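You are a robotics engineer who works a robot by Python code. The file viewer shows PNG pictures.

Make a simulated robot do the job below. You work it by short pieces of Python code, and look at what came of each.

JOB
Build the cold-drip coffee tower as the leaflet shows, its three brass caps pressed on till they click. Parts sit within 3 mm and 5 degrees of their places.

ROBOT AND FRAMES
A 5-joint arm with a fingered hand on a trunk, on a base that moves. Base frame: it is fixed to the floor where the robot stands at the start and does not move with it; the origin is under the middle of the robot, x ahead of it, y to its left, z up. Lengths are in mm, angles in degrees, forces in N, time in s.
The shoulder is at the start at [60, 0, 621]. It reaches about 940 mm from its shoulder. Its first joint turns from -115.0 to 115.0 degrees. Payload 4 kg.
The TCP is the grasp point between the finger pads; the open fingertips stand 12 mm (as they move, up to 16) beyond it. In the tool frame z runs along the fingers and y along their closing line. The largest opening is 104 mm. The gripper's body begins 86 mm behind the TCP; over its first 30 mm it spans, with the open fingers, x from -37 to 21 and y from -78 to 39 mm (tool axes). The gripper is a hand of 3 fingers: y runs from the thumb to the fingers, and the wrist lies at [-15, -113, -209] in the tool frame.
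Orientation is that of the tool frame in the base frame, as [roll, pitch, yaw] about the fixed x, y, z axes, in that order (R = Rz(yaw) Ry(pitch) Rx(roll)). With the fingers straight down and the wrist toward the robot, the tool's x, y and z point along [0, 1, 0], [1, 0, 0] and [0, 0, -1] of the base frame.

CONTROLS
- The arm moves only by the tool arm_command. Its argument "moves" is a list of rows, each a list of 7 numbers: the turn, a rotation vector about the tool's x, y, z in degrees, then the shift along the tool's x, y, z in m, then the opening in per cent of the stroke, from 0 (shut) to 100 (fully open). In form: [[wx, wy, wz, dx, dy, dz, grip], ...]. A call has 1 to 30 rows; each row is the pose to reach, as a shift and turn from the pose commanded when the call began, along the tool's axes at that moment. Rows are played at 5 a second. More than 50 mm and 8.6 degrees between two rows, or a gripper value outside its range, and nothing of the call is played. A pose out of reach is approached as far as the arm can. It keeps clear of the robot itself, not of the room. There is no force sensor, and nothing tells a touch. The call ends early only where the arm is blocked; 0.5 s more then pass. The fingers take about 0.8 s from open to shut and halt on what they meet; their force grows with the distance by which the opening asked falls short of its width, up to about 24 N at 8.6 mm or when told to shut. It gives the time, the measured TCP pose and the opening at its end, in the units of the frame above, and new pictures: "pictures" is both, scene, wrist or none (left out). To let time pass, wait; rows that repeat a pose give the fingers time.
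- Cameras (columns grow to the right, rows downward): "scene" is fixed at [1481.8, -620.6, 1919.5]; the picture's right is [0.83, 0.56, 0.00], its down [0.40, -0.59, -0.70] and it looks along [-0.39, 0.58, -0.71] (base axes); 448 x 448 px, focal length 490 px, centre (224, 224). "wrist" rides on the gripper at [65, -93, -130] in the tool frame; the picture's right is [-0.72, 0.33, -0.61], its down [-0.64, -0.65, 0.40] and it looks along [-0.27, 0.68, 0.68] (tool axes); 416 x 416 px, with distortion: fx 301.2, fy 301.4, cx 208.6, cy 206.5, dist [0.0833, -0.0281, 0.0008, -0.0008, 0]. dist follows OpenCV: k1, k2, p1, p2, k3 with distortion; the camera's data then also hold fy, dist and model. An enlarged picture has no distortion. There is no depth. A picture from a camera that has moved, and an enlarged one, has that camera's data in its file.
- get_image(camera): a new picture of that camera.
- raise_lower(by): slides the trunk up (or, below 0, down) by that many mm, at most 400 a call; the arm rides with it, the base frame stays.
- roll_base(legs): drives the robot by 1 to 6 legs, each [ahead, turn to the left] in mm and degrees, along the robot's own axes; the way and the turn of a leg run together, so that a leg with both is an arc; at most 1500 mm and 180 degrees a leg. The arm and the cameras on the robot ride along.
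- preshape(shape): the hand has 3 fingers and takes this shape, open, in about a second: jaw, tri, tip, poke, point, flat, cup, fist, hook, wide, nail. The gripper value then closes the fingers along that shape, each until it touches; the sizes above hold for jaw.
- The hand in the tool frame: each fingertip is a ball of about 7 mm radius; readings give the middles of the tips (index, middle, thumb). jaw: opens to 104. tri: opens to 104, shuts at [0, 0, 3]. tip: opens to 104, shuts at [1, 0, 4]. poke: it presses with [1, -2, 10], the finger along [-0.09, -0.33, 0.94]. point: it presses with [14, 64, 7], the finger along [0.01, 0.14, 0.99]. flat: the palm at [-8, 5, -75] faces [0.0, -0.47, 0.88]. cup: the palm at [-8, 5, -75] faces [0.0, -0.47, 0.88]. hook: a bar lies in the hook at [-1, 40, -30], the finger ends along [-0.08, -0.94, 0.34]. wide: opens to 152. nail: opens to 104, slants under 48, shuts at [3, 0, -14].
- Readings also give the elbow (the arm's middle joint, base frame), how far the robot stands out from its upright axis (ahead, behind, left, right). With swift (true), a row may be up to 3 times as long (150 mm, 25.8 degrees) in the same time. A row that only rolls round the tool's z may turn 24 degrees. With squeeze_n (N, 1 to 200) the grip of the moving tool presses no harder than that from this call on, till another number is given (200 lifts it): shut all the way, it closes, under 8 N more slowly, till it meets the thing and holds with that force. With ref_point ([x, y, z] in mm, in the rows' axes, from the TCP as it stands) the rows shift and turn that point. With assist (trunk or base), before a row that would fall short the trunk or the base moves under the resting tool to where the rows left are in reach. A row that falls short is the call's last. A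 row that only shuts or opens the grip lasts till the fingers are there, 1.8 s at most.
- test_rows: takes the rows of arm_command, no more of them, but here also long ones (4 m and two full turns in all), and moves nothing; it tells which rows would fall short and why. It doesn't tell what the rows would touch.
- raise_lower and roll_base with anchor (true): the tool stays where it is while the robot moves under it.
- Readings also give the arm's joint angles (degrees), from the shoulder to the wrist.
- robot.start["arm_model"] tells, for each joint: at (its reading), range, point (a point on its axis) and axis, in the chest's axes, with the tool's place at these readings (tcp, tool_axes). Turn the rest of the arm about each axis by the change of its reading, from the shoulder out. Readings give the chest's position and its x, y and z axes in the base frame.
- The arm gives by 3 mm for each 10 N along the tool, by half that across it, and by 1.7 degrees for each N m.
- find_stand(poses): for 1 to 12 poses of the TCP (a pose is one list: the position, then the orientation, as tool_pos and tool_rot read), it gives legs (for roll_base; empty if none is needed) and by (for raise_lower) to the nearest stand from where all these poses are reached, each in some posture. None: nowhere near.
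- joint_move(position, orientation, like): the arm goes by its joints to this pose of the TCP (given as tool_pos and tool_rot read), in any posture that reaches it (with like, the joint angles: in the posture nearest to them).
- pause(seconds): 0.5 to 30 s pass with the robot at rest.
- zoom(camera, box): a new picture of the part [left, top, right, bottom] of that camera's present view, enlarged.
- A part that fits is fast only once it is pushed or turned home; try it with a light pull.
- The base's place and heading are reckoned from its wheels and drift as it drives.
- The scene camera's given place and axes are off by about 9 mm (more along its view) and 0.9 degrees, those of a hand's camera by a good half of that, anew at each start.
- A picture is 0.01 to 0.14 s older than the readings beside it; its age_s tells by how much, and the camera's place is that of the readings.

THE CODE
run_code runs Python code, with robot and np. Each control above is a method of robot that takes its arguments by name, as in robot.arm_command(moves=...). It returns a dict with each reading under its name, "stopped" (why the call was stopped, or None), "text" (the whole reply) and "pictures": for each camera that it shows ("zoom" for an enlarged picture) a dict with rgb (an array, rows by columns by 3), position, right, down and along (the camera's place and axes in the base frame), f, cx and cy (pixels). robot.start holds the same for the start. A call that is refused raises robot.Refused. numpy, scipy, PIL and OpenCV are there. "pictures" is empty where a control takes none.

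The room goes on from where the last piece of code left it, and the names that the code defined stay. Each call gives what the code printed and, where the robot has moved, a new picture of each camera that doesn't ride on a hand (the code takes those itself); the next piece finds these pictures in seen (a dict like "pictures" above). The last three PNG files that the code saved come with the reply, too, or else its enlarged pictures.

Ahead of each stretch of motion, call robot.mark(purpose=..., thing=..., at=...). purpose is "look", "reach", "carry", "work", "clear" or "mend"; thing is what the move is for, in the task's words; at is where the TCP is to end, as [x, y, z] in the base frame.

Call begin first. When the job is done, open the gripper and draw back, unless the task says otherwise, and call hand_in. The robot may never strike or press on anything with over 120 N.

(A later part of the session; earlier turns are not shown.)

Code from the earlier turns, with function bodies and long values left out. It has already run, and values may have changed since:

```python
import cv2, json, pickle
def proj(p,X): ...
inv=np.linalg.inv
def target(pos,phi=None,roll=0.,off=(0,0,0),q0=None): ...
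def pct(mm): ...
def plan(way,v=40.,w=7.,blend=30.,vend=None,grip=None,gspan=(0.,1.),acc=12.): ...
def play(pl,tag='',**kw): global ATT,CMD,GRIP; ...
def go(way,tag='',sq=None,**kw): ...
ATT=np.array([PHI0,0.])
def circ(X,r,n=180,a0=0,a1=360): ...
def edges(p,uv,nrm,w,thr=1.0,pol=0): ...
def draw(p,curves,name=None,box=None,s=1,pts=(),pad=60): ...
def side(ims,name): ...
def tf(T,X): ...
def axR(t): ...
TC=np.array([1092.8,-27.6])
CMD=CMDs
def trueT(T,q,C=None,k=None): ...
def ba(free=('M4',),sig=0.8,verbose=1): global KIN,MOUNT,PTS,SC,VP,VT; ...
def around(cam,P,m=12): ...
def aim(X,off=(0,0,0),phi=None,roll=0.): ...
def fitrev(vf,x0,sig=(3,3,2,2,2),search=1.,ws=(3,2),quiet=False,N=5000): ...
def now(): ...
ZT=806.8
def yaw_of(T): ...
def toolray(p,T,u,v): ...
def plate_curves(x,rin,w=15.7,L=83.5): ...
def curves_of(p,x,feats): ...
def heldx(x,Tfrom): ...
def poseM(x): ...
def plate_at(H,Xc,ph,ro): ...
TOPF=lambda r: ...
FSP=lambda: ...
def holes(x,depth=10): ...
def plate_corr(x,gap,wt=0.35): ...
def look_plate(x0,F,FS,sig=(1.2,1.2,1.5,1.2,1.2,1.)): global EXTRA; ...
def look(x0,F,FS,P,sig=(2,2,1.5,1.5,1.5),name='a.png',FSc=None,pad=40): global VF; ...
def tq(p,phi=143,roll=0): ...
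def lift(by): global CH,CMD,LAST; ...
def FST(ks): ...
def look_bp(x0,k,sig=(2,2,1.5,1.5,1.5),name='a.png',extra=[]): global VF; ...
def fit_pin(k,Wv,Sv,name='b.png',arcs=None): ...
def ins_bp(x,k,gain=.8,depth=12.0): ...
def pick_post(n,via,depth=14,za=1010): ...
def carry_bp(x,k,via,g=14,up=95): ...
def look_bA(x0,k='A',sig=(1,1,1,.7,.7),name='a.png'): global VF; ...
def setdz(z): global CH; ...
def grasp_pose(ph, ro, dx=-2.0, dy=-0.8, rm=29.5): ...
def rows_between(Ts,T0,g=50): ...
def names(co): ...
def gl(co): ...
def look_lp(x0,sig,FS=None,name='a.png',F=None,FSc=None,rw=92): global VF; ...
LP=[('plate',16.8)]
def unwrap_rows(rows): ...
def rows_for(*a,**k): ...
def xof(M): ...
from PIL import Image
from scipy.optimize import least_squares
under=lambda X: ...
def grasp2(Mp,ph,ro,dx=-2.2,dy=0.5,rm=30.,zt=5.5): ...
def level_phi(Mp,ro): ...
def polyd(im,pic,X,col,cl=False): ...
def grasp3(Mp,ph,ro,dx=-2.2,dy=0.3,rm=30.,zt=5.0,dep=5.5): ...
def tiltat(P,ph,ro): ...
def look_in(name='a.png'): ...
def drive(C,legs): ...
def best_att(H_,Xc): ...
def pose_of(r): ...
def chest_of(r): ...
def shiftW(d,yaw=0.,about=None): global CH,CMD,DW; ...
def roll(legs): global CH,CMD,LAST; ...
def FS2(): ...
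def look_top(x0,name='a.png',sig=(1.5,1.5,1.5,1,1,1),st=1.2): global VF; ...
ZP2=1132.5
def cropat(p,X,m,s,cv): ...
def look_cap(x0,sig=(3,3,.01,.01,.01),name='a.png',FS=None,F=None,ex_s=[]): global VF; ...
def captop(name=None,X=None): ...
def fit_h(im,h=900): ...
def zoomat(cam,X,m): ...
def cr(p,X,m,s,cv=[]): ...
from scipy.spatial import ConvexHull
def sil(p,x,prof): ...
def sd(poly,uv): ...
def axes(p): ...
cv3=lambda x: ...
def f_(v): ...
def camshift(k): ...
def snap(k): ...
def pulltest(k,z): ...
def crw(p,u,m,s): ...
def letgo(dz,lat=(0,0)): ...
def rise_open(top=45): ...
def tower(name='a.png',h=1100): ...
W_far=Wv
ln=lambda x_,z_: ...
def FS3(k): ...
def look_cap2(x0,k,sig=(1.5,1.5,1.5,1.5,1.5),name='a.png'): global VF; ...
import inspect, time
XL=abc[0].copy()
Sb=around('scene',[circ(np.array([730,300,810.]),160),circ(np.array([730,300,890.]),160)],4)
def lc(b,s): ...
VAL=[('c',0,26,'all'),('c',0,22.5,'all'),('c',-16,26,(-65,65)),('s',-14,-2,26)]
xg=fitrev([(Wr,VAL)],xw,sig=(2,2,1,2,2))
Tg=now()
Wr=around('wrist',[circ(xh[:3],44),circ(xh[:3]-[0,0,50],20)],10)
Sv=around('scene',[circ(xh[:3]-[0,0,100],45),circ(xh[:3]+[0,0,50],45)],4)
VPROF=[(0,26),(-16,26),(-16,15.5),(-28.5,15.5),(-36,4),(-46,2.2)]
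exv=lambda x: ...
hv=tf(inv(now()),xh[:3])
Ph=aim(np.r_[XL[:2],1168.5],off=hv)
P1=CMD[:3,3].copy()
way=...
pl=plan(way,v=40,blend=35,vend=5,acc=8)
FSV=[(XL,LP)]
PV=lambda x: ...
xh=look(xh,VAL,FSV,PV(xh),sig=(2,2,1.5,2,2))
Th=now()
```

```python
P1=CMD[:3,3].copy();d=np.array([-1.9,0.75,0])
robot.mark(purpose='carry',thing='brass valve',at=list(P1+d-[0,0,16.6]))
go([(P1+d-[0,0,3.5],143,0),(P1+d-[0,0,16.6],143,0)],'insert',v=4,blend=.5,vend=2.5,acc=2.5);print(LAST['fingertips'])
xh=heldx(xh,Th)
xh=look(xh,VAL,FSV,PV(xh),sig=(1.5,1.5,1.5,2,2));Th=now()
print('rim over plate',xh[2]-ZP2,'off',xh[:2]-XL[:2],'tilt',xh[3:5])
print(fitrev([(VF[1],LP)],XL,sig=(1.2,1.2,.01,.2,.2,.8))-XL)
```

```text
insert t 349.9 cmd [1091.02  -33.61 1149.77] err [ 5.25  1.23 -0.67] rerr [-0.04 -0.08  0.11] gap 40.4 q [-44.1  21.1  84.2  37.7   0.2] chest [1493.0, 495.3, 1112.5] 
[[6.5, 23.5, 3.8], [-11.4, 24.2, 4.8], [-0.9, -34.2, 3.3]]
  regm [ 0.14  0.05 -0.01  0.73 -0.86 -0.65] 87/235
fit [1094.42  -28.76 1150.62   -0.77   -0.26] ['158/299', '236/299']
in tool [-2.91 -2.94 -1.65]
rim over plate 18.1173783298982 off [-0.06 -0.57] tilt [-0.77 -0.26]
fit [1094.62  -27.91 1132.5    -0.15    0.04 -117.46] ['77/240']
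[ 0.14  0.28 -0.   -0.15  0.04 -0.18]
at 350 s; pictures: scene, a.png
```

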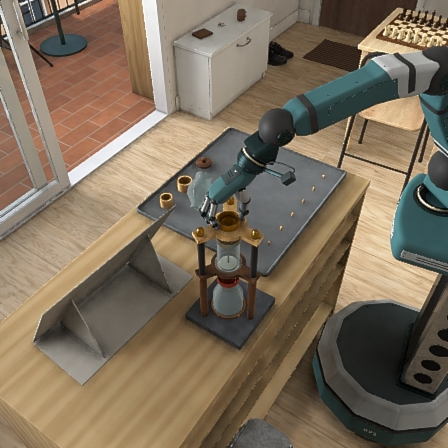

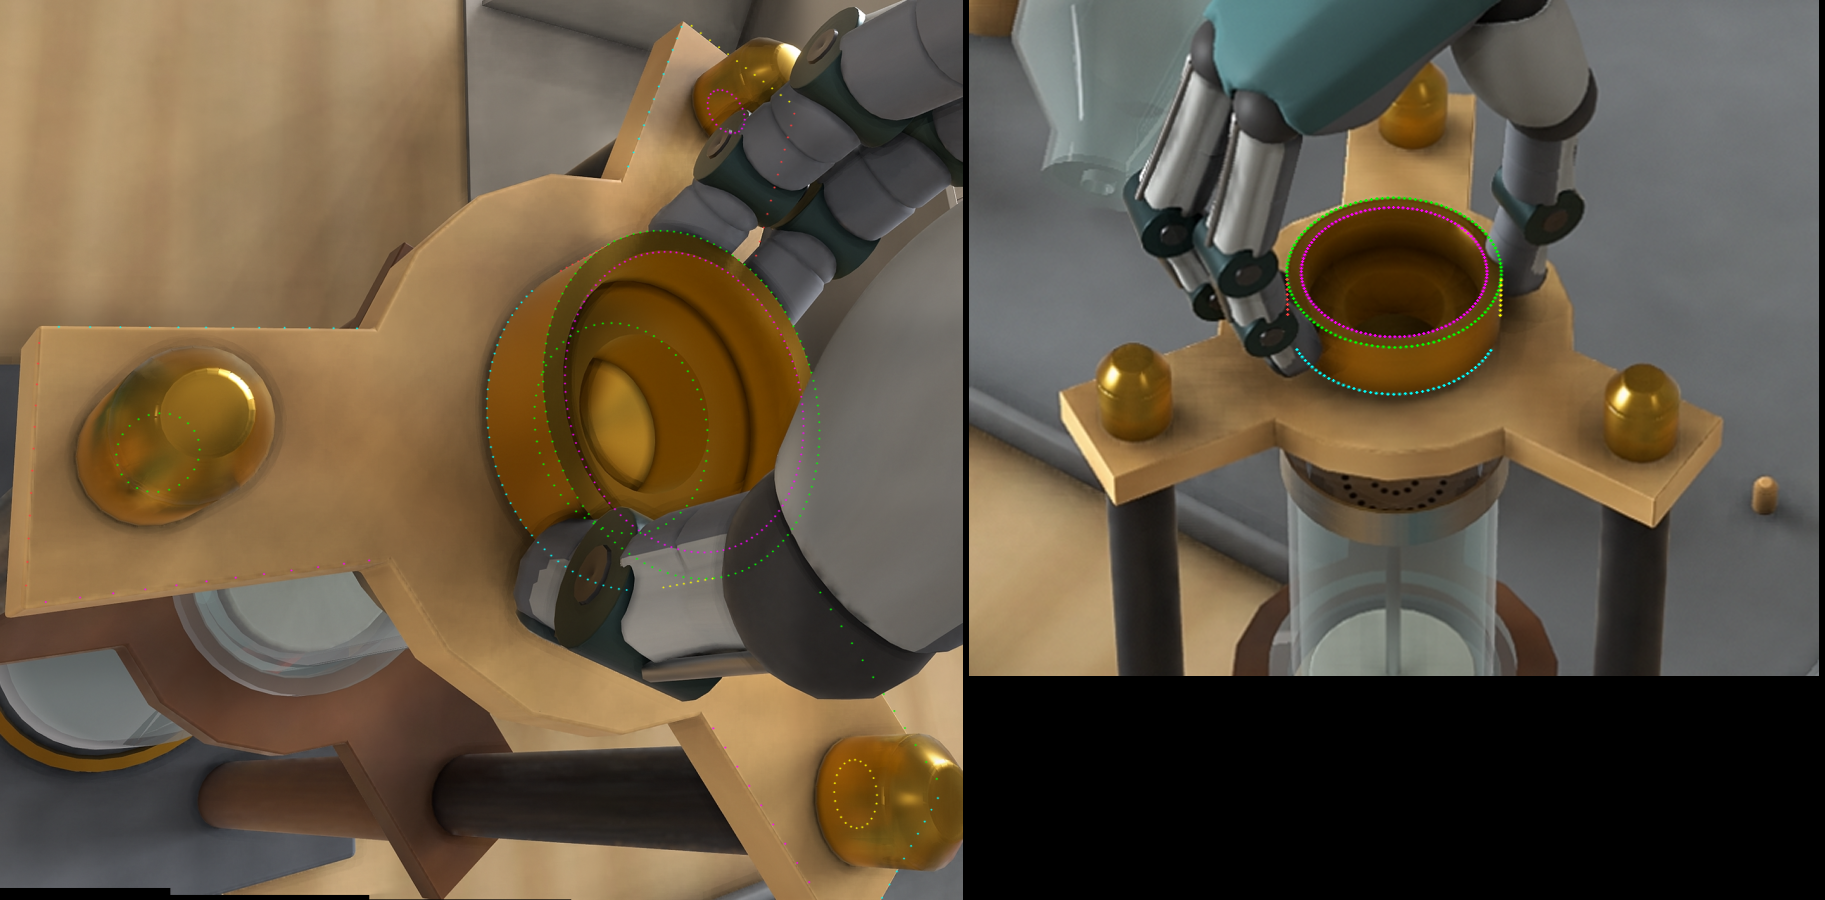

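```python
P1=CMD[:3,3].copy()
robot.mark(purpose='clear',thing='brass valve',at=list(P1+[0,0,50]))
zs_=(-0.4,-0.4,2,9,22,38,50);gs_=[pct(g_) for g_ in (54,59,61,62,64,68,72)]
R_=[target(P1+[0,0,z_],*ATT) for z_ in zs_];Ts_=[a for a,b in R_]
play((Ts_,gs_,np.array([np.r_[T_[:3,3],ATT] for T_ in Ts_]),np.array([b for a,b in R_])),'let go')
xv=look(np.r_[XL[:2],1148.5,0,0],VAL,FSV,PV(np.r_[XL[:2],1148.5]),sig=(1.5,1.5,1.5,1.5,1.5))
print('rim over plate',xv[2]-ZP2,'off plate',xv[:2]-XL[:2],'off TC',xv[:2]-TC,'tilt',xv[3:5])
abc=tower('b.png')
```

```text
let go t 352.3 cmd [1091.02  -33.61 1199.77] err [5.05 2.43 0.63] rerr [-0.04 -0.08  0.01] gap 72.6 q [-44.1  19.9  77.8  45.3   0.1] chest [1493.1, 495.4, 1112.5] 
  regm [ 0.07  0.02 -0.03  0.07 -0.76 -0.48] 98/238
fit [1094.48  -27.13 1148.44   -0.17    0.03] ['202/299', '223/299']
in tool [-3.59 -2.84 51.16]
rim over plate 15.942453022237032 off plate [0.   1.06] off TC [1.27 1.04] tilt [-0.17  0.03]
fit [1094.39  -28.21 1132.5    -0.17    0.06 -117.3 ] ['88/240']
fit [1093.96  -28.1   997.8    -0.01   -0.1   121.47] ['80/240']
fit [1093.65  -28.62 1083.3    -0.03    0.04] ['106/106']
light off centre [ 1.19 -0.04] 2.698206564312585 dark [0.75 0.07] 1.4673540173519228 cyl [ 0.45 -0.45]
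at 352 s; pictures: scene, a.png, b.png
```

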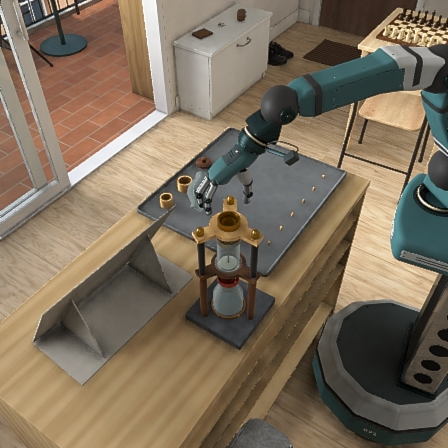

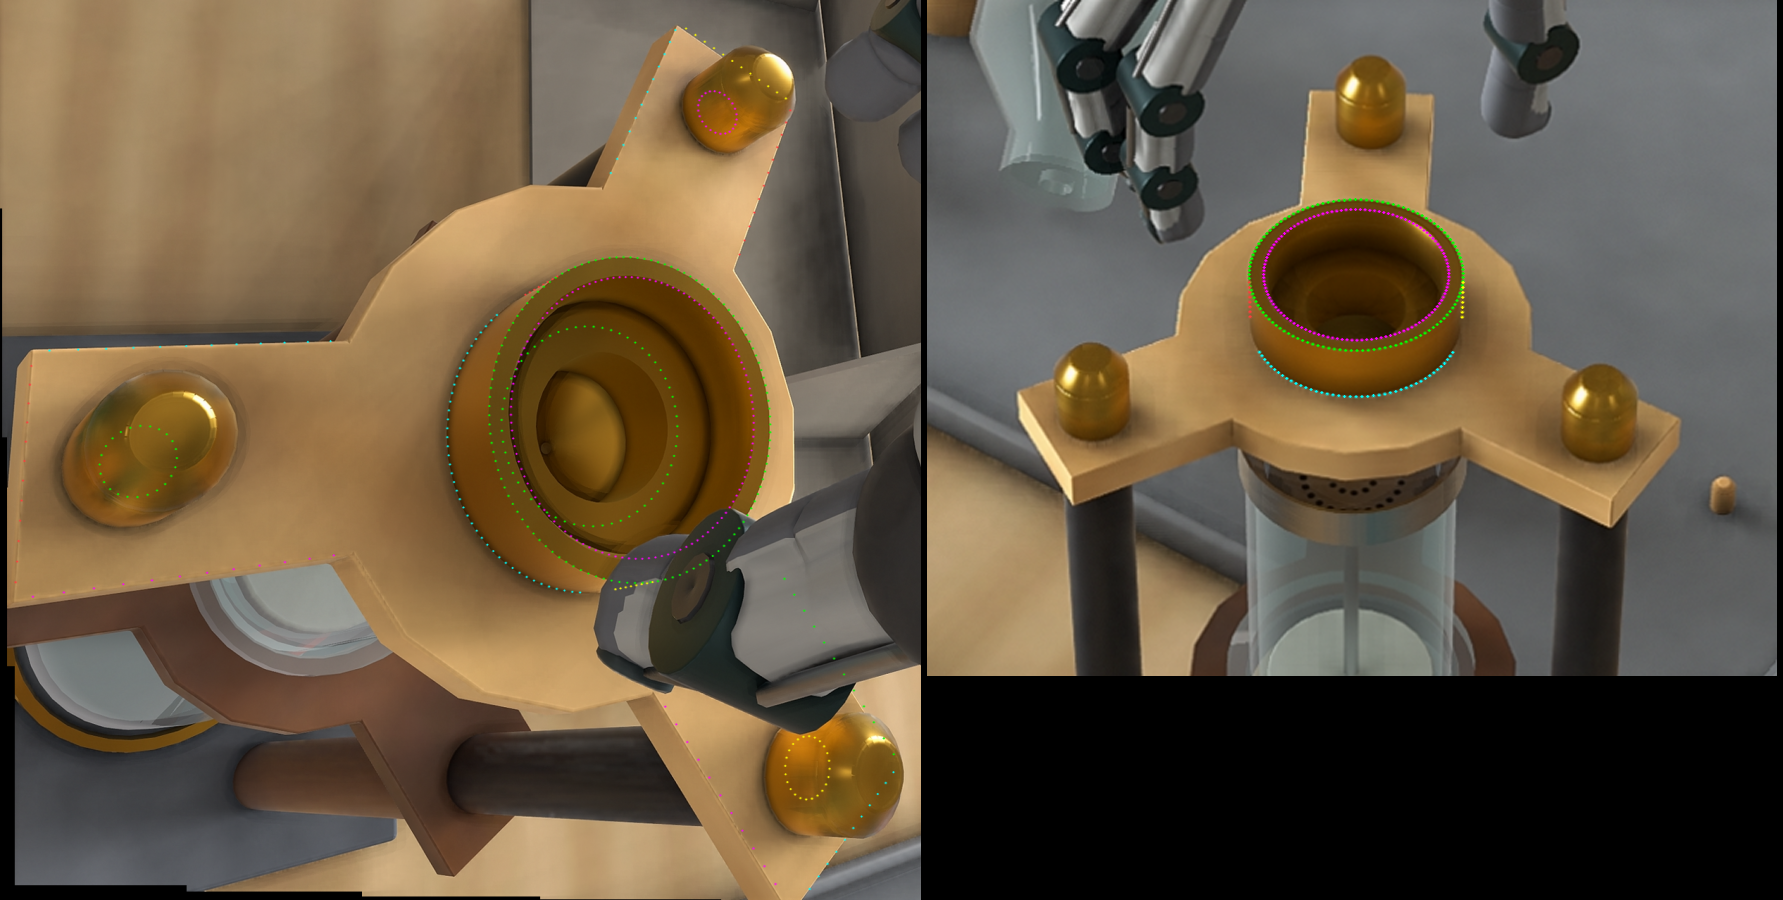

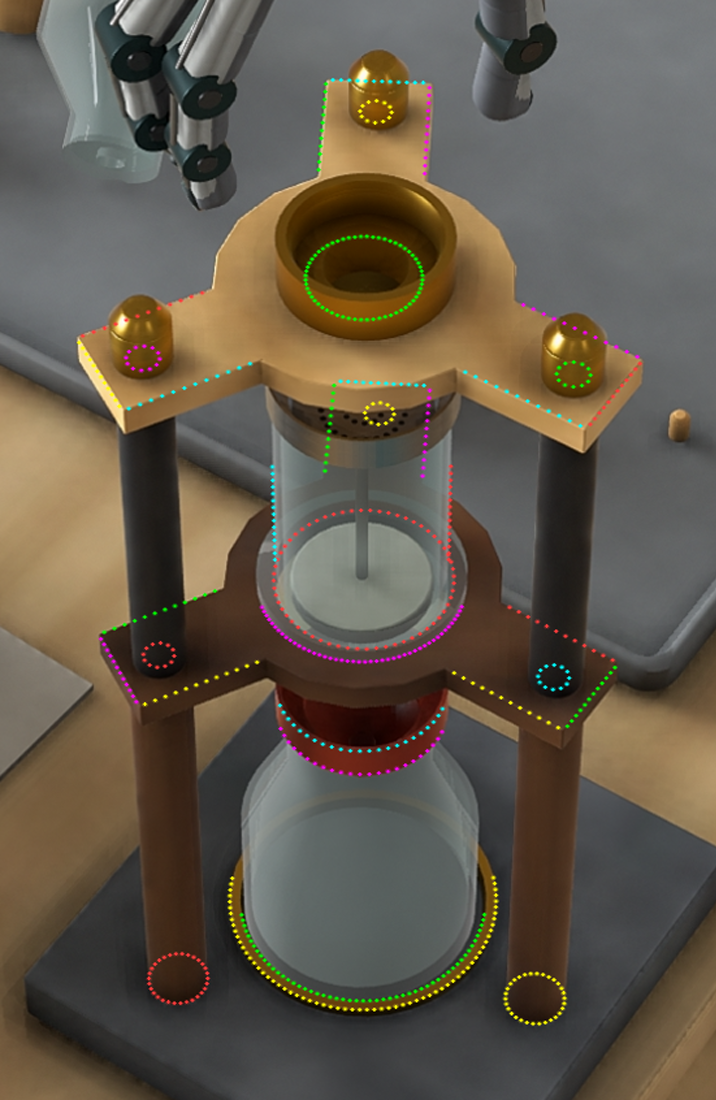

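```python
XVs=xv.copy();Wv_,Sv_=VF
for rr in (20.5,21,21.5,22,22.5):
    for hh in (-12,-13,-14):
        pass
def silrev(p,O,a,prof,n=72):
    """outline (pixels) of a body of revolution: union of frusta"""
    a=np.array(a,float)/np.linalg.norm(a);e1=np.cross(a,[0,0,1.]) if abs(a[2])<.95 else np.cross(a,[1.,0,0]);e1/=np.linalg.norm(e1);e2=np.cross(a,e1)
    t=np.linspace(0,2*np.pi,n,endpoint=False);C=np.outer(np.cos(t),e1)+np.outer(np.sin(t),e2)
    R=[np.array(proj(p,O+a*h+r_*C)).reshape(-1,2) for h,r_ in prof]
    Hs=[]
    for i in range(len(prof)-1):
        U=np.vstack([R[i],R[i+1]]);Hs.append(U[ConvexHull(U).vertices])
    return Hs,R
def sdu(Hs,uv): return np.max([sd(h_,uv) for h_ in Hs],0)
def outl(Hs,step=4):
    out=[]
    for i,h_ in enumerate(Hs):
        P=np.vstack([h_,h_[:1]]);s=np.r_[0,np.cumsum(np.linalg.norm(np.diff(P,axis=0),axis=1))];u=np.arange(0,s[-1],step)
        Q=np.c_[np.interp(u,s,P[:,0]),np.interp(u,s,P[:,1])];T_=np.c_[np.interp(u+.5,s,P[:,0]),np.interp(u+.5,s,P[:,1])]-Q;T_/=np.linalg.norm(T_,axis=1)[:,None]+1e-9
        k=np.ones(len(Q),bool)
        for j,g_ in enumerate(Hs):
            if j!=i: k&=sd(g_,Q)<0.02
        out.append(np.c_[Q,T_[:,1],-T_[:,0]][k])
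    return np.vstack(out)
def showb(p,O,a,prof,s=3,pad=30,rings=(0,-1),pts_=None):
    Hs,R=silrev(p,O,a,prof);Q=outl(Hs,max(3,int(12/s)))[:,:2]
    lo=np.maximum(Q.min(0)-pad,0).astype(int);hi=np.minimum(Q.max(0)+pad,p['rgb'].shape[1::-1]).astype(int)
    im=cv2.resize(np.ascontiguousarray(p['rgb'][lo[1]:hi[1],lo[0]:hi[0]]),None,fx=s,fy=s,interpolation=cv2.INTER_CUBIC)
    f=lambda q:tuple(int(round(v)) for v in (q-lo+.5)*s-.5)
    for q in Q: cv2.circle(im,f(q),1,(0,255,0),-1)
    for k in rings:
        for q in R[k][::2]: cv2.circle(im,f(q),1,(255,0,255),-1)
    if pts_ is not None:
        for q in pts_: cv2.circle(im,f(q),2,(255,0,0),-1)
    return im
def axd(az,el): az,el=np.radians([az,el]);return np.array([np.cos(az)*np.cos(el),np.sin(az)*np.cos(el),np.sin(el)])
BPROF=[(0,20),(16,20),(50,42),(78,42),(104,26.5),(126,27)]
Ob=np.array([797,213,825.]);ab=axd(112,22)
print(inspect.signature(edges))
side([fit_h(showb(Sb,Ob,ab,BPROF,3),900),fit_h(showb(W_far,Ob,ab,BPROF,2,60),900)],'a.png')
```

```text
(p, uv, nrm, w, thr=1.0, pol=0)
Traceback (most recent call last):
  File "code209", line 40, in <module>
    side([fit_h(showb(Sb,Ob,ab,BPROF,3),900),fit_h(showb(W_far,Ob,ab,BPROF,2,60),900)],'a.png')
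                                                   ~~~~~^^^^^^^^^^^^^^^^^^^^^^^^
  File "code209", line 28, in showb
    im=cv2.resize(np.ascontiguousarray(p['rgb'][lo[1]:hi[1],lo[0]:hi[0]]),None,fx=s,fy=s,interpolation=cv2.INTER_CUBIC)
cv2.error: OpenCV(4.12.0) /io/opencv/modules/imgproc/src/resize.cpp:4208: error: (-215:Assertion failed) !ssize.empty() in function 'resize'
at 352 s; pictures: none, as the robot has not moved
```

```python
import dis
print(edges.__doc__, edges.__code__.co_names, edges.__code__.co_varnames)
Image.fromarray(fit_h(showb(Sb,Ob,ab,BPROF,5),1200)).save('a.png')
Hs,R=silrev(Sb,Ob,ab,BPROF);Q=outl(Hs,4)
e=edges(Sb,Q[:,:2],Q[:,2:],4);print(type(e),[np.shape(v) for v in e] if isinstance(e,tuple) else np.shape(e))
print([np.round(v[:8],2) for v in e] if isinstance(e,tuple) else e[:8])
```

```text
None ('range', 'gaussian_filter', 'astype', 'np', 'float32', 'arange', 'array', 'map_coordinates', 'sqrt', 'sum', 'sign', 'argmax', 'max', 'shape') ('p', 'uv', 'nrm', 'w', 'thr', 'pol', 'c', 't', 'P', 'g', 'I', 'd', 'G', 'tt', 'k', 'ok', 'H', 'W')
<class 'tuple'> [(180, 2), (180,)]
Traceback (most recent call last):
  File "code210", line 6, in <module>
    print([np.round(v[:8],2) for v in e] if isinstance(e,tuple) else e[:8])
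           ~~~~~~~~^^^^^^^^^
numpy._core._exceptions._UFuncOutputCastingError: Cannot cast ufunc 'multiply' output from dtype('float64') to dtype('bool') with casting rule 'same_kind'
at 352 s; pictures: a.png
```

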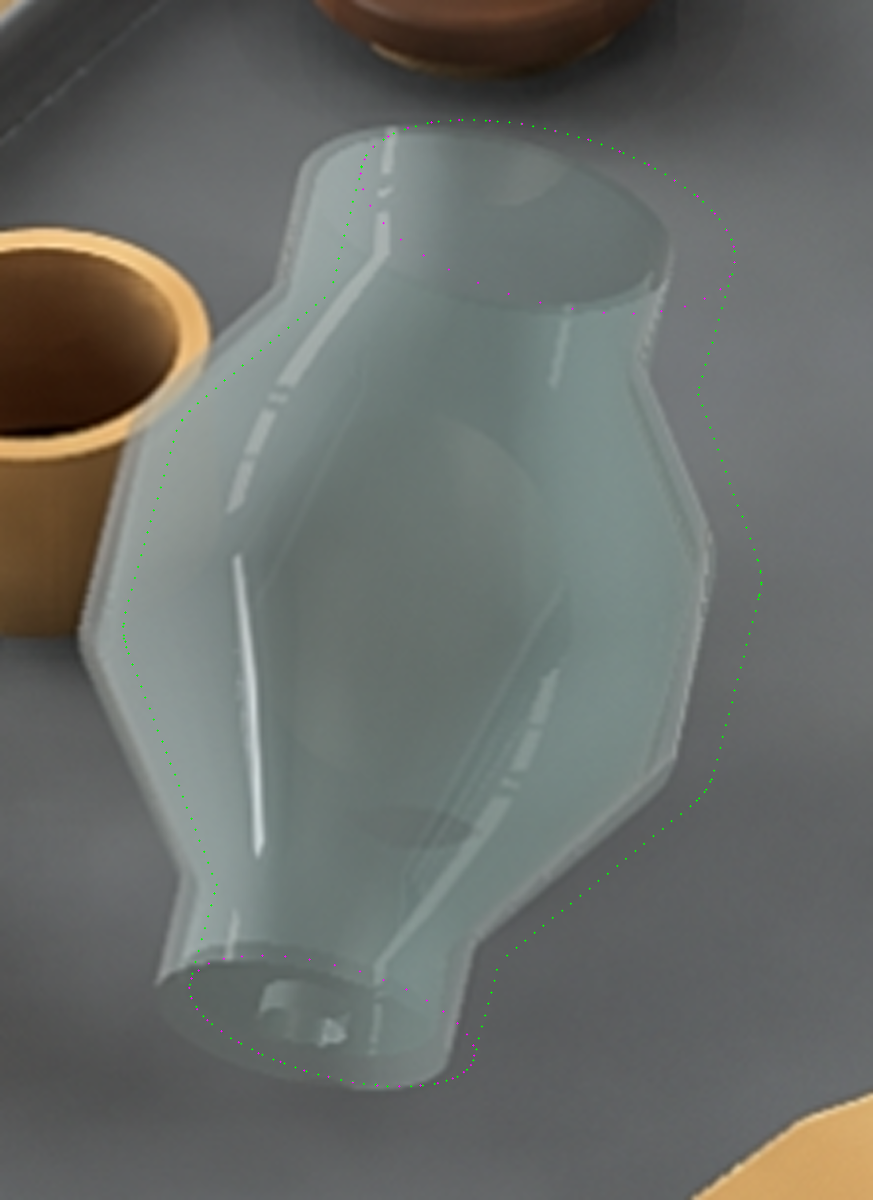

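```python
def bmodel(v):
    x,y,az,rf,h1,h2,h3,h4,h5,Rb,rm=v
    el=np.degrees(np.arctan2(Rb-rf,h2));a=axd(az,el)
    return np.array([x,y,ZT+rf*np.cos(np.radians(el))]),a,[(0,rf),(h1,rf),(h2,Rb),(h3,Rb),(h4,rm),(h5,rm)],el
def fitb(ps,v0,model,sig,ws=(8,5,3,2),thr=1.0,mask=None):
    v=np.array(v0,float);sig=np.array(sig,float)
    for w in ws:
        E=[]
        for p in ps:
            O,a,prof=model(v)[:3];Hs,_=silrev(p,O,a,prof);Q=outl(Hs,max(3,p['f']/700));sc=p['f']/np.linalg.norm(O-np.array(p['position']))
            uv,ok=edges(p,Q[:,:2],Q[:,2:],w*sc/1.9,thr)
            if mask is not None: ok=ok&mask(p,uv)
            E.append((uv[ok],sc))
        def res(u):
            O,a,prof=model(u)[:3];r=[sdu(silrev(p,O,a,prof)[0],uv)/sc/0.3*np.sqrt(100/max(100,len(uv))) for p,(uv,sc) in zip(ps,E)]
            return np.r_[np.concatenate(r),(u-v0)/sig]
        s_=least_squares(res,v,loss='soft_l1',f_scale=1.0,diff_step=None,x_scale=sig,jac=lambda u:np.array([(res(u+np.eye(len(u))[i]*.05)-res(u-np.eye(len(u))[i]*.05))/.1 for i in range(len(u))]).T,max_nfev=15);v=s_.x
    print('bulb',np.round(v,2),[len(e[0]) for e in E],'rms',np.round(np.sqrt(np.mean(s_.fun[:-len(v)]**2)),2));return v,E
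v0=np.array([793,211,113.5,20.3,16,50,79,103,124,42,26.3])
vb,E=fitb([Sb],v0,bmodel,[10,10,5,2,4,5,5,5,5,2,2],ws=(10,6,4,3,2))
O,a,prof,el=bmodel(vb);print(O,a,el,prof)
Image.fromarray(fit_h(showb(Sb,O,a,prof,5,pts_=E[0][0]),1200)).save('a.png')
```

```text
bulb [794.92 209.21 114.06  20.54  18.95  49.85  79.97 105.15 124.54  41.88  26.73] [151] rms 0.44
[794.92 209.21 825.69] [-0.37  0.84  0.39] 23.169893556912324 [(0, np.float64(20.542185880047825)), (np.float64(18.94973508670549), np.float64(20.542185880047825)), (np.float64(49.85009394761499), np.float64(41.87696454893222)), (np.float64(79.97151618184192), np.float64(41.87696454893222)), (np.float64(105.14889518726754), np.float64(26.73336887119744)), (np.float64(124.54341127654834), np.float64(26.73336887119744))]
at 352 s; pictures: a.png
```

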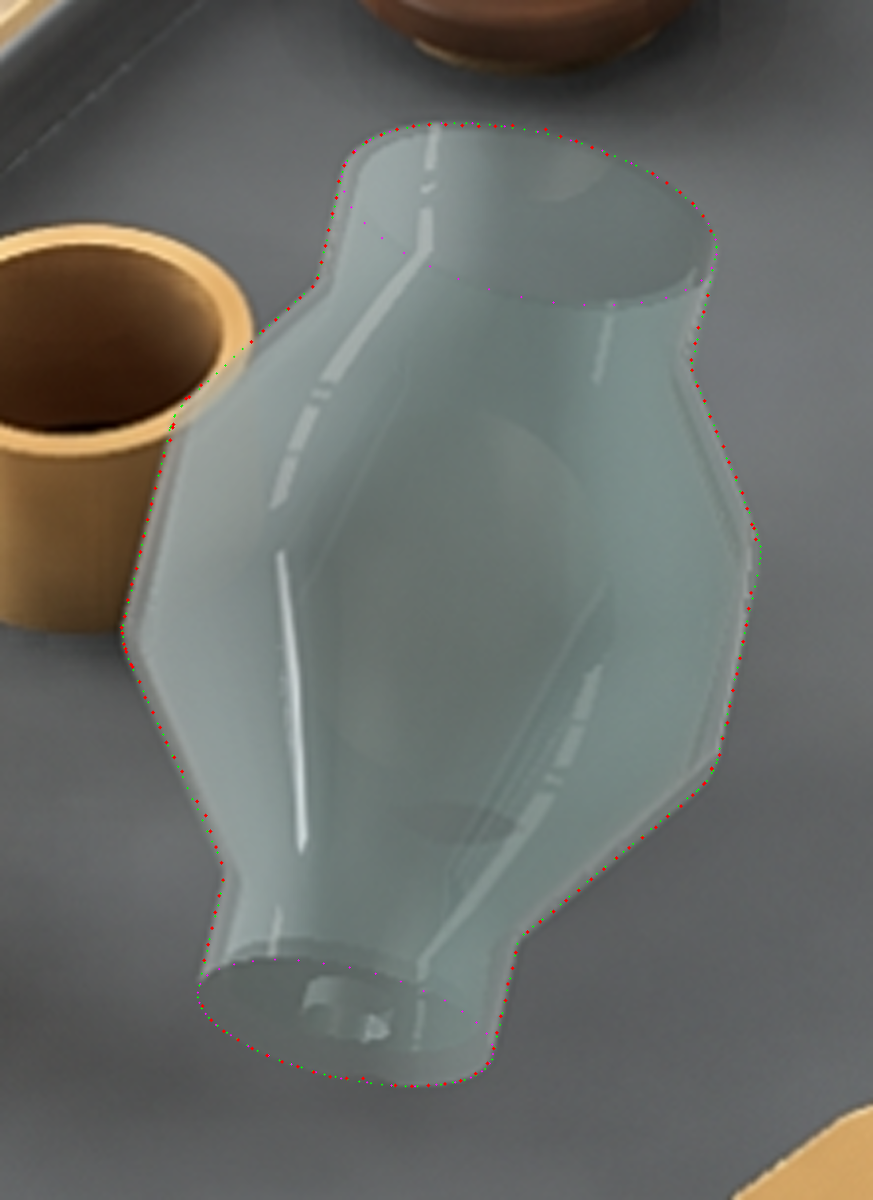

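```python
from scipy.optimize import brentq
Ob,ab,BPROF,elb=bmodel(vb);BPROF=[(float(h),float(r_)) for h,r_ in BPROF]
ST=[('c',0,24,'all'),('c',0,20.5,'all')]
xst=fitrev([(Sb,ST)],np.array([685,285,845,0,0.]),sig=(4,4,.01,.01,.01));xst0=fitrev([(Sb,[('c',0,24,(-70,30))])],np.r_[xst[:2],ZT,0,0],sig=(4,4,.01,.01,.01))
Cb=Ob+ab*62.5
def upatt(u,P,off,x0=(103,-85)):
    f=lambda v:(trueT(*target(P,v[0],v[1],off=off))[:3,:3]@u)[:2]*57.3
    s=least_squares(f,x0,diff_step=1e-3);return s.x,np.abs(s.fun).max()
for ph in (143,135,128,120,112):
    rl=brentq(lambda r_:trueT(*target(Cb,ph,r_))[:3,1]@ab,-45,20)
    T,q=target(Cb,ph,rl,off=(0,-2,3));Tt=trueT(T,q);u=Tt[:3,:3].T@ab
    hp={'idx':(6,66,8),'mid':(-16,66,8),'thumb':(0,-66,8),'thj':(0,-72,-25),'cam':(68,-105,-145.5)}
    W_={k:tf(T,v) for k,v in hp.items()}
    print(ph,round(rl,1),'u',np.round(u,3),'misal',round(np.degrees(np.arcsin(-u[2])),1),'q',np.round(q),{k:np.round(v).tolist() for k,v in W_.items()},'stand',round(np.linalg.norm(W_['mid'][:2]-xst[:2])-24,1))
    Pp=np.r_[XVs[:2],1135.5+62.5];(p2,r2),e=upatt(u,Pp,(0,-2,3));T2,q2=target(Pp,p2,r2,off=(0,-2,3))
    print('   place',round(p2,1),round(r2,1),round(e,3),np.round(q2),tq(Pp+[0,0,45],p2,r2),{k:np.round(tf(T2,v)).tolist() for k,v in hp.items()},'z',np.round(T2[:3,2],2))
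```

```text
fit [689.82 282.62 845.     0.     0.  ] ['73/240']
fit [686.59 284.6  806.8   -0.     0.  ] ['27/33']
143 -7.8 u [-0.95 -0.   -0.32] misal 18.6 q [-7. 55. 77. 11. -8.] {'idx': [712.0, 229.0, 845.0], 'mid': [703.0, 249.0, 846.0], 'thumb': [830.0, 288.0, 846.0], 'thj': [836.0, 288.0, 878.0], 'cam': [898.0, 231.0, 993.0]} stand 12.3
   place 104.8 -78.8 0.0 [-49.   6. 117. -19. -79.] (array([-48.,   3., 113., -12., -79.]), np.float64(0.0)) {'idx': [1117.0, -91.0, 1190.0], 'mid': [1110.0, -94.0, 1211.0], 'thumb': [1067.0, 31.0, 1197.0], 'thj': [1094.0, 48.0, 1207.0], 'cam': [1208.0, 128.0, 1181.0]} z [-0.88 -0.35 -0.32]
135 -11.6 u [-0.96 -0.   -0.27] misal 15.3 q [ -7.  53.  84.  -3. -12.] {'idx': [713.0, 226.0, 853.0], 'mid': [704.0, 245.0, 856.0], 'thumb': [827.0, 291.0, 837.0], 'thj': [838.0, 292.0, 869.0], 'cam': [919.0, 238.0, 973.0]} stand 16.0
   place 102.2 -80.9 0.0 [-49.   7. 119. -23. -81.] (array([-48.,   4., 115., -16., -81.]), np.float64(0.0)) {'idx': [1117.0, -91.0, 1191.0], 'mid': [1112.0, -94.0, 1212.0], 'thumb': [1066.0, 30.0, 1197.0], 'thj': [1093.0, 48.0, 1206.0], 'cam': [1205.0, 129.0, 1172.0]} z [-0.9  -0.36 -0.26]
128 -14.7 u [-0.98 -0.   -0.21] misal 12.3 q [ -7.  53.  90. -15. -15.] {'idx': [716.0, 223.0, 861.0], 'mid': [706.0, 242.0, 865.0], 'thumb': [824.0, 293.0, 830.0], 'thj': [839.0, 294.0, 860.0], 'cam': [934.0, 244.0, 953.0]} stand 19.2
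   place 99.8 -82.9 0.0 [-49.   7. 120. -28. -83.] (array([-48.,   4., 116., -20., -83.]), np.float64(0.0)) {'idx': [1117.0, -91.0, 1191.0], 'mid': [1113.0, -93.0, 1212.0], 'thumb': [1066.0, 30.0, 1197.0], 'thj': [1093.0, 48.0, 1204.0], 'cam': [1203.0, 129.0, 1163.0]} z [-0.9  -0.37 -0.21]
120 -17.9 u [-0.99 -0.   -0.15] misal 8.6 q [ -7.  53.  95. -28. -18.] {'idx': [719.0, 221.0, 868.0], 'mid': [709.0, 240.0, 874.0], 'thumb': [819.0, 295.0, 823.0], 'thj': [838.0, 297.0, 850.0], 'cam': [948.0, 250.0, 928.0]} stand 22.7
   place 96.9 -85.1 0.0 [-49.   8. 122. -33. -85.] (array([-48.,   4., 118., -25., -85.]), np.float64(0.0)) {'idx': [1117.0, -91.0, 1191.0], 'mid': [1114.0, -93.0, 1213.0], 'thumb': [1065.0, 30.0, 1198.0], 'thj': [1093.0, 48.0, 1202.0], 'cam': [1199.0, 129.0, 1153.0]} z [-0.91 -0.38 -0.15]
112 -20.9 u [-1.   -0.   -0.09] misal 4.8 q [ -7.  55.  98. -41. -21.] {'idx': [723.0, 220.0, 876.0], 'mid': [714.0, 239.0, 883.0], 'thumb': [814.0, 296.0, 816.0], 'thj': [837.0, 298.0, 841.0], 'cam': [958.0, 255.0, 902.0]} stand 26.1
   place 93.9 -87.4 0.0 [-49.   9. 123. -38. -87.] (array([-48.,   5., 120., -31., -87.]), np.float64(0.0)) {'idx': [1117.0, -91.0, 1191.0], 'mid': [1115.0, -92.0, 1213.0], 'thumb': [1065.0, 30.0, 1198.0], 'thj': [1093.0, 48.0, 1201.0], 'cam': [1195.0, 128.0, 1143.0]} z [-0.92 -0.39 -0.08]
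at 352 s; pictures: none, as the robot has not moved
```

```python
PHB=128.;RLB=brentq(lambda r_:trueT(*target(Cb,PHB,r_))[:3,1]@ab,-45,20);OFFB=(0,-1.5,2.5)
Pg=aim(Cb,off=OFFB,phi=PHB,roll=RLB);Tg_,_=target(Pg,PHB,RLB);zt=Tg_[:3,2];print(Pg,RLB,zt)
way=[(np.array([1010,80,1192.]),141,-2),(Pg-zt*190,PHB+2,RLB+2),(Pg-zt*110,PHB,RLB),(Pg-zt*48,PHB,RLB)]
pl=plan(way,v=46,blend=55,grip=100,gspan=(0.15,0.7),vend=10)
print(len(pl[0]));print(np.round([T_[:3,3] for T_ in pl[0]],0));print(robot.test_rows(moves=rows_for(pl[0],pl[1]))['text'][:200])
robot.mark(purpose='reach',thing='water bulb',at=list(Pg))
play(pl,'to bulb');print(LAST['fingertips'])
PB=lambda O,a:[circ(O+a*h,r_+12) for h,r_ in BPROF]+[circ(O+a*h+[0,0,s*r_],5) for h,r_ in BPROF for s in (-1,1)]
Wr=around('wrist',PB(Ob,ab),10);Sv=around('scene',PB(Ob,ab)+[circ(Cb+[0,0,90],90)],4)
side([fit_h(showb(Wr,Ob,ab,BPROF,1,200),900),fit_h(showb(Sv,Ob,ab,BPROF,2,300),900)],'a.png')
```

```text
[770.16 260.71 851.91] -14.682046885909312 [-0.31  0.06 -0.95]
15
[[1083.  -23. 1199.]
 [1069.   -3. 1198.]
 [1048.   27. 1196.]
 [1021.   63. 1190.]
 [ 992.   96. 1175.]
 [ 964.  123. 1152.]
 [ 936.  149. 1127.]
 [ 907.  176. 1102.]
 [ 879.  202. 1077.]
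 [ 851.  228. 1052.]
 [ 826.  247. 1019.]
 [ 810.  253.  977.]
 [ 798.  255.  939.]
 [ 790.  257.  913.]
 [ 785.  258.  898.]]
every row is in reach
fingertips at the last pose, as now bent (base frame): [[752.0, 229.0, 901.0], [745.0, 244.0, 904.0], [822.0, 278.0, 883.0]]
to bulb t 355.8 cmd [784.81 257.86 897.53] err [ 3.6  -0.05 -1.24] rerr [ 0.25 -0.07  0.24] gap 104.1 q [ -7.7  46.2  94.3 -12.4 -14.8] chest [1493.2, 495.5, 1112.5] 
[[6.0, 57.6, 2.7], [-11.0, 59.1, 4.2], [-0.1, -59.6, 1.8]]
at 356 s; pictures: scene, a.png
```

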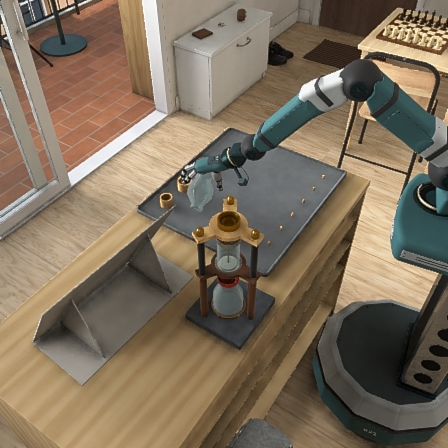

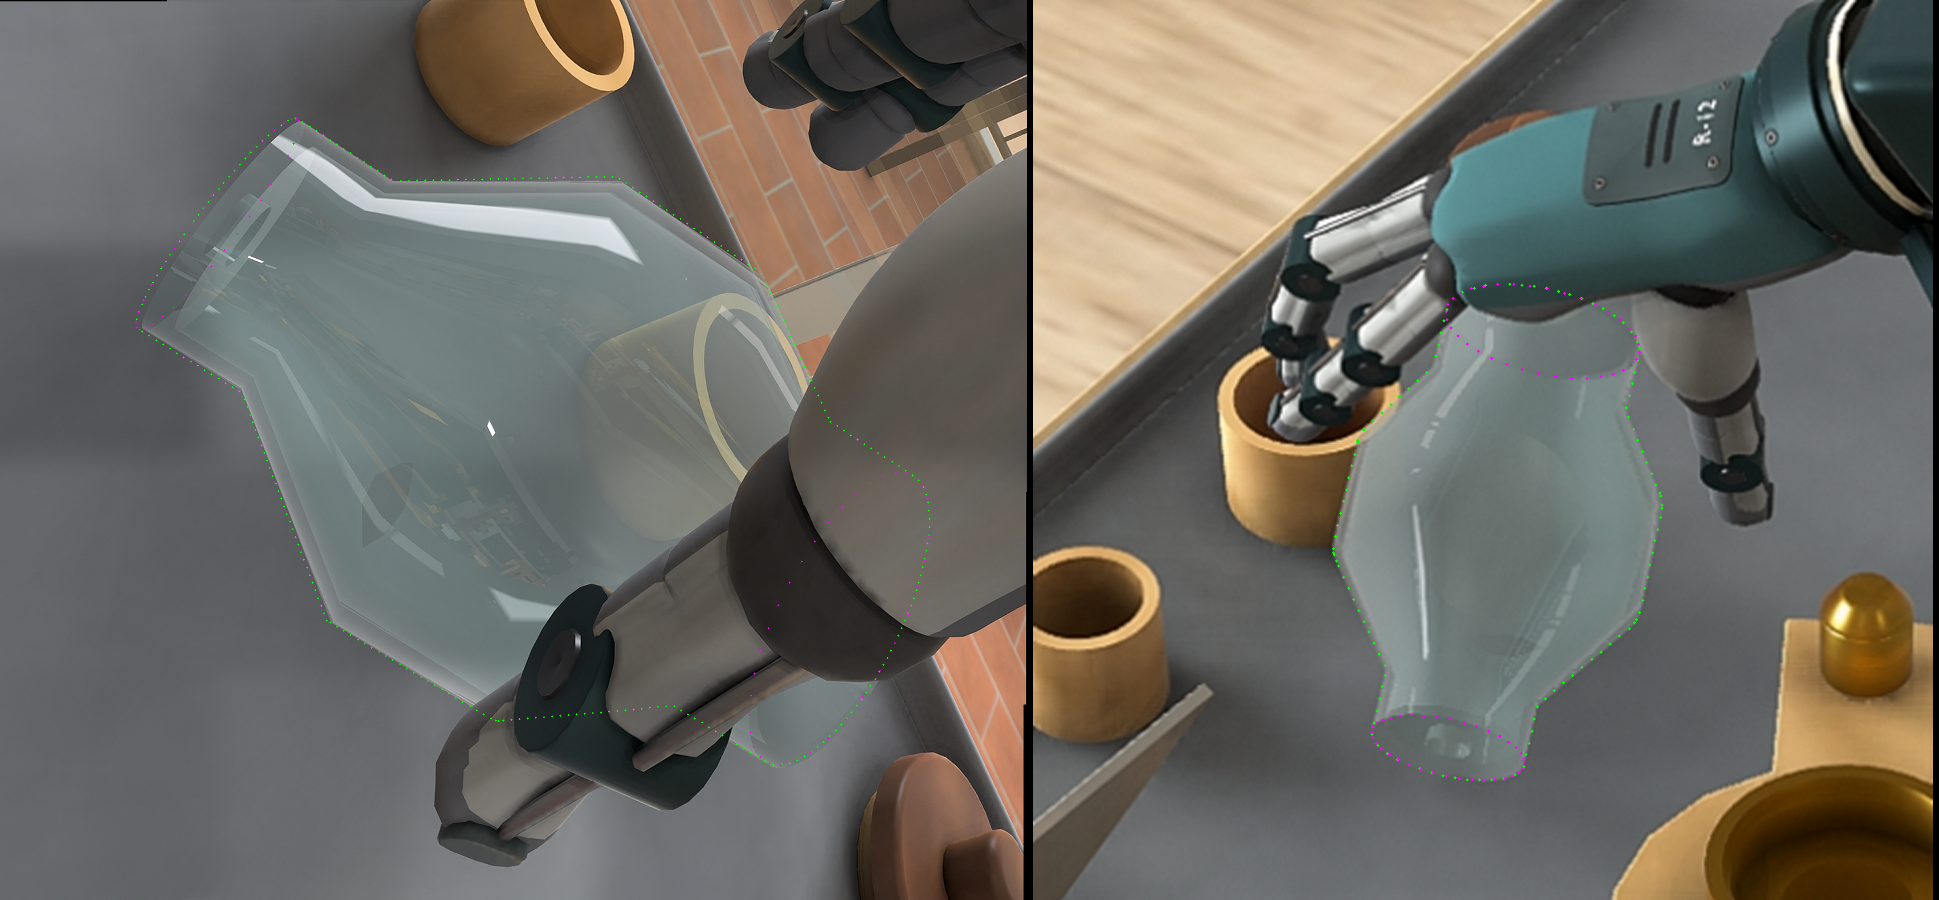

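```python
Wb_,Sb2=Wr,Sv
def notthumb(p,uv):
    if p['f']<3500 and np.linalg.norm(np.array(p['position'])-SC['position'] if isinstance(SC,dict) else 0)>100: pass
    g=cv2.GaussianBlur(p['rgb'],(0,0),2).astype(float);return np.ones(len(uv),bool)
def bmodel2(v):
    x,y,z,az,el,rf,h1,h2,h3,h4,h5,Rb,rm=v
    return np.array([x,y,z]),axd(az,el),[(0,rf),(h1,rf),(h2,Rb),(h3,Rb),(h4,rm),(h5,rm)]
v2=np.r_[Ob,vb[2],elb,vb[3:]]
vw,E=fitb([Wb_],v2,bmodel2,[1.5,1.5,1.5,1,1,.4,1.5,1,1,1,1,.15,.3],ws=(3,2,1.2))
O,a,prof=bmodel2(vw);print(O+a*62.5-Cb)
Wl=around('wrist',[circ(np.array([655,425,810.]),45),circ(np.array([655,425,850.]),45)],10);Sl=Sb
side([fit_h(showb(Wb_,O,a,prof,1,60,pts_=E[0][0]),900),fit_h(Wl['rgb'],700)],'a.png')
```

```text
bulb [793.97 209.69 825.62 114.18  22.59  20.41  17.93  50.09  80.07 103.37 125.14  41.88  26.64] [842] rms 0.15
[-1.16  0.67 -0.65]
at 356 s; pictures: none, as the robot has not moved
```

```python
_side0=side
def side(L,name='a.png'):
    H_=max(i.shape[0] for i in L);im=np.hstack([np.pad(i,((0,H_-i.shape[0]),(0,6),(0,0))) for i in L]);s=min(1,1850/im.shape[1],1300/im.shape[0])
    Image.fromarray(cv2.resize(im,None,fx=s,fy=s,interpolation=cv2.INTER_AREA) if s<1 else im).save(name)
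side([fit_h(showb(Wb_,O,a,prof,1,60),900),fit_h(Wl['rgb'],900)],'a.png');print(Wl['rgb'].shape)
```

```text
(445, 589, 3)
at 356 s; pictures: a.png
```

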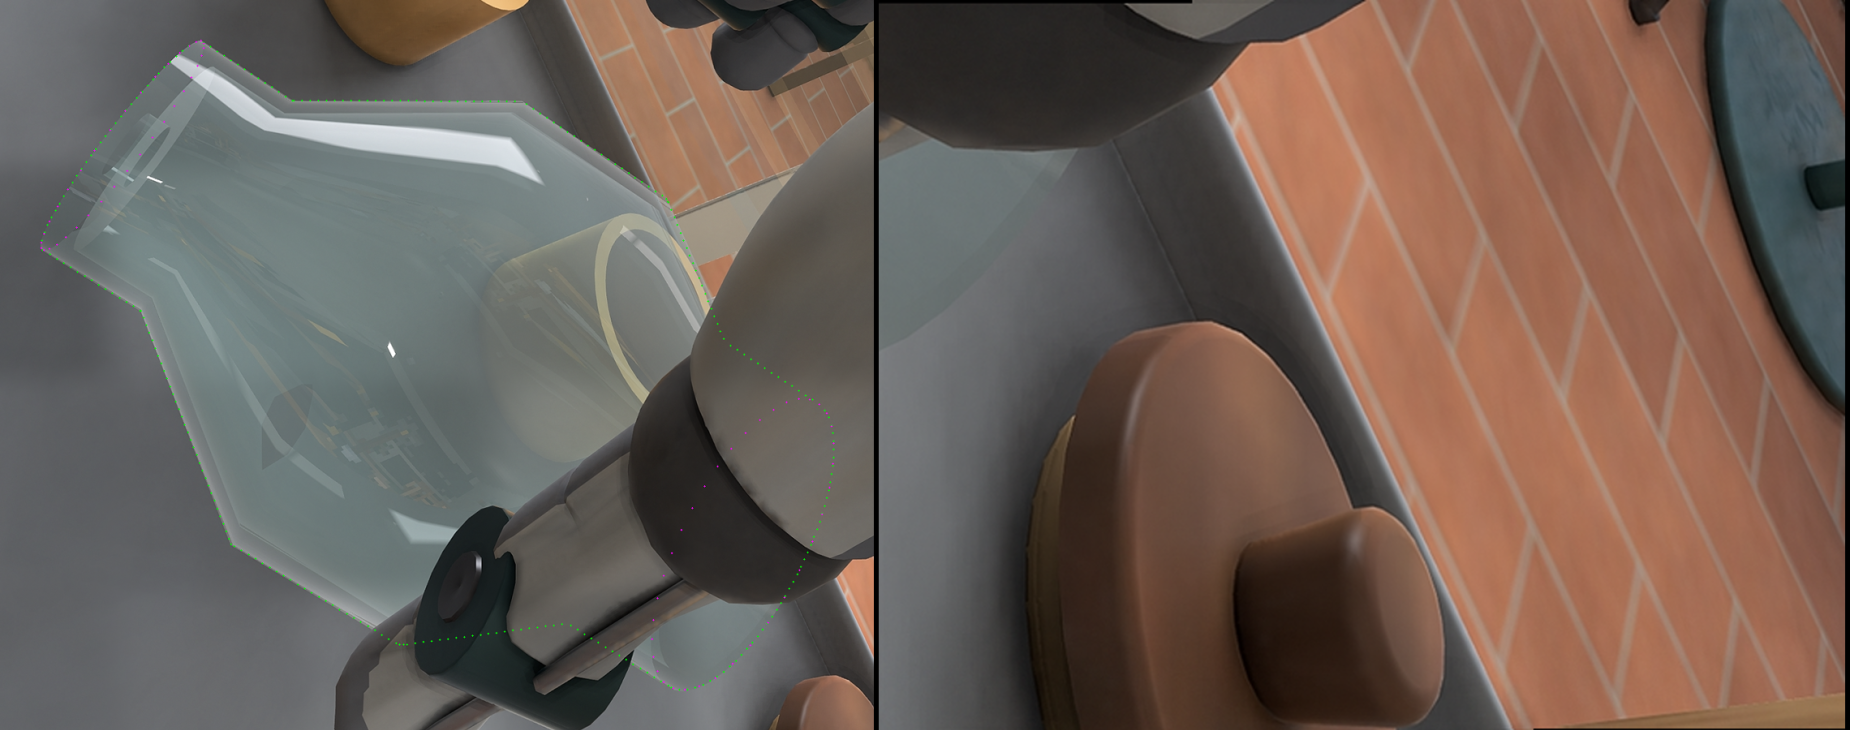

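```python
BPROF=[(0,20.4),(18,20.4),(50,41.9),(80,41.9),(104,26.7),(125,26.7)]
Ob,ab=O.copy(),a.copy();Cb=Ob+ab*62.5
print('in tool',tf(inv(now()),Cb),now()[:3,:3].T@ab)
d=Cb-tf(now(),OFFB);Pg2=CMD[:3,3]+d;print(Pg2-Pg)
robot.mark(purpose='reach',thing='water bulb',at=list(Pg2))
go([(Pg2-zt*28,PHB,RLB),(Pg2,PHB,RLB)],'in',v=13,vend=4,acc=5,blend=5);print(LAST['fingertips'])
def bpose(v): return np.array(v[:3]),axd(v[3],v[4]),BPROF
Wr=around('wrist',PB(Ob,ab),10);Sv=around('scene',PB(Ob,ab)+[circ(Cb+[0,0,90],90)],4)
vg,E=fitb([Wr],vw[:5],bpose,[1.5,1.5,1.5,1,1],ws=(3,2,1.2));O,a,_=bpose(vg)
print('in tool',tf(inv(now()),O+a*62.5),now()[:3,:3].T@a)
side([fit_h(showb(Wr,O,a,BPROF,1,200),900),fit_h(showb(Sv,Ob,ab,BPROF,2,300),900)],'a.png')
```

```text
in tool [-3.09  1.02 49.94] [-0.98 -0.02 -0.2 ]
[-3.26  1.2   1.7 ]
in t 357.4 cmd [766.9  261.91 853.61] err [ 4.6   0.14 -0.81] rerr [ 0.38 -0.11  0.31] gap 104.1 q [ -7.   53.3  89.1 -14.3 -15. ] chest [1493.1, 495.5, 1112.5] 
[[6.0, 57.6, 2.7], [-11.0, 59.1, 4.2], [-0.1, -59.6, 1.8]]
bulb [794.23 209.75 825.88 114.22  22.56] [1050] rms 0.18
in tool [-0.56 -1.34  3.  ] [-0.98 -0.01 -0.2 ]
at 357 s; pictures: scene, a.png
```

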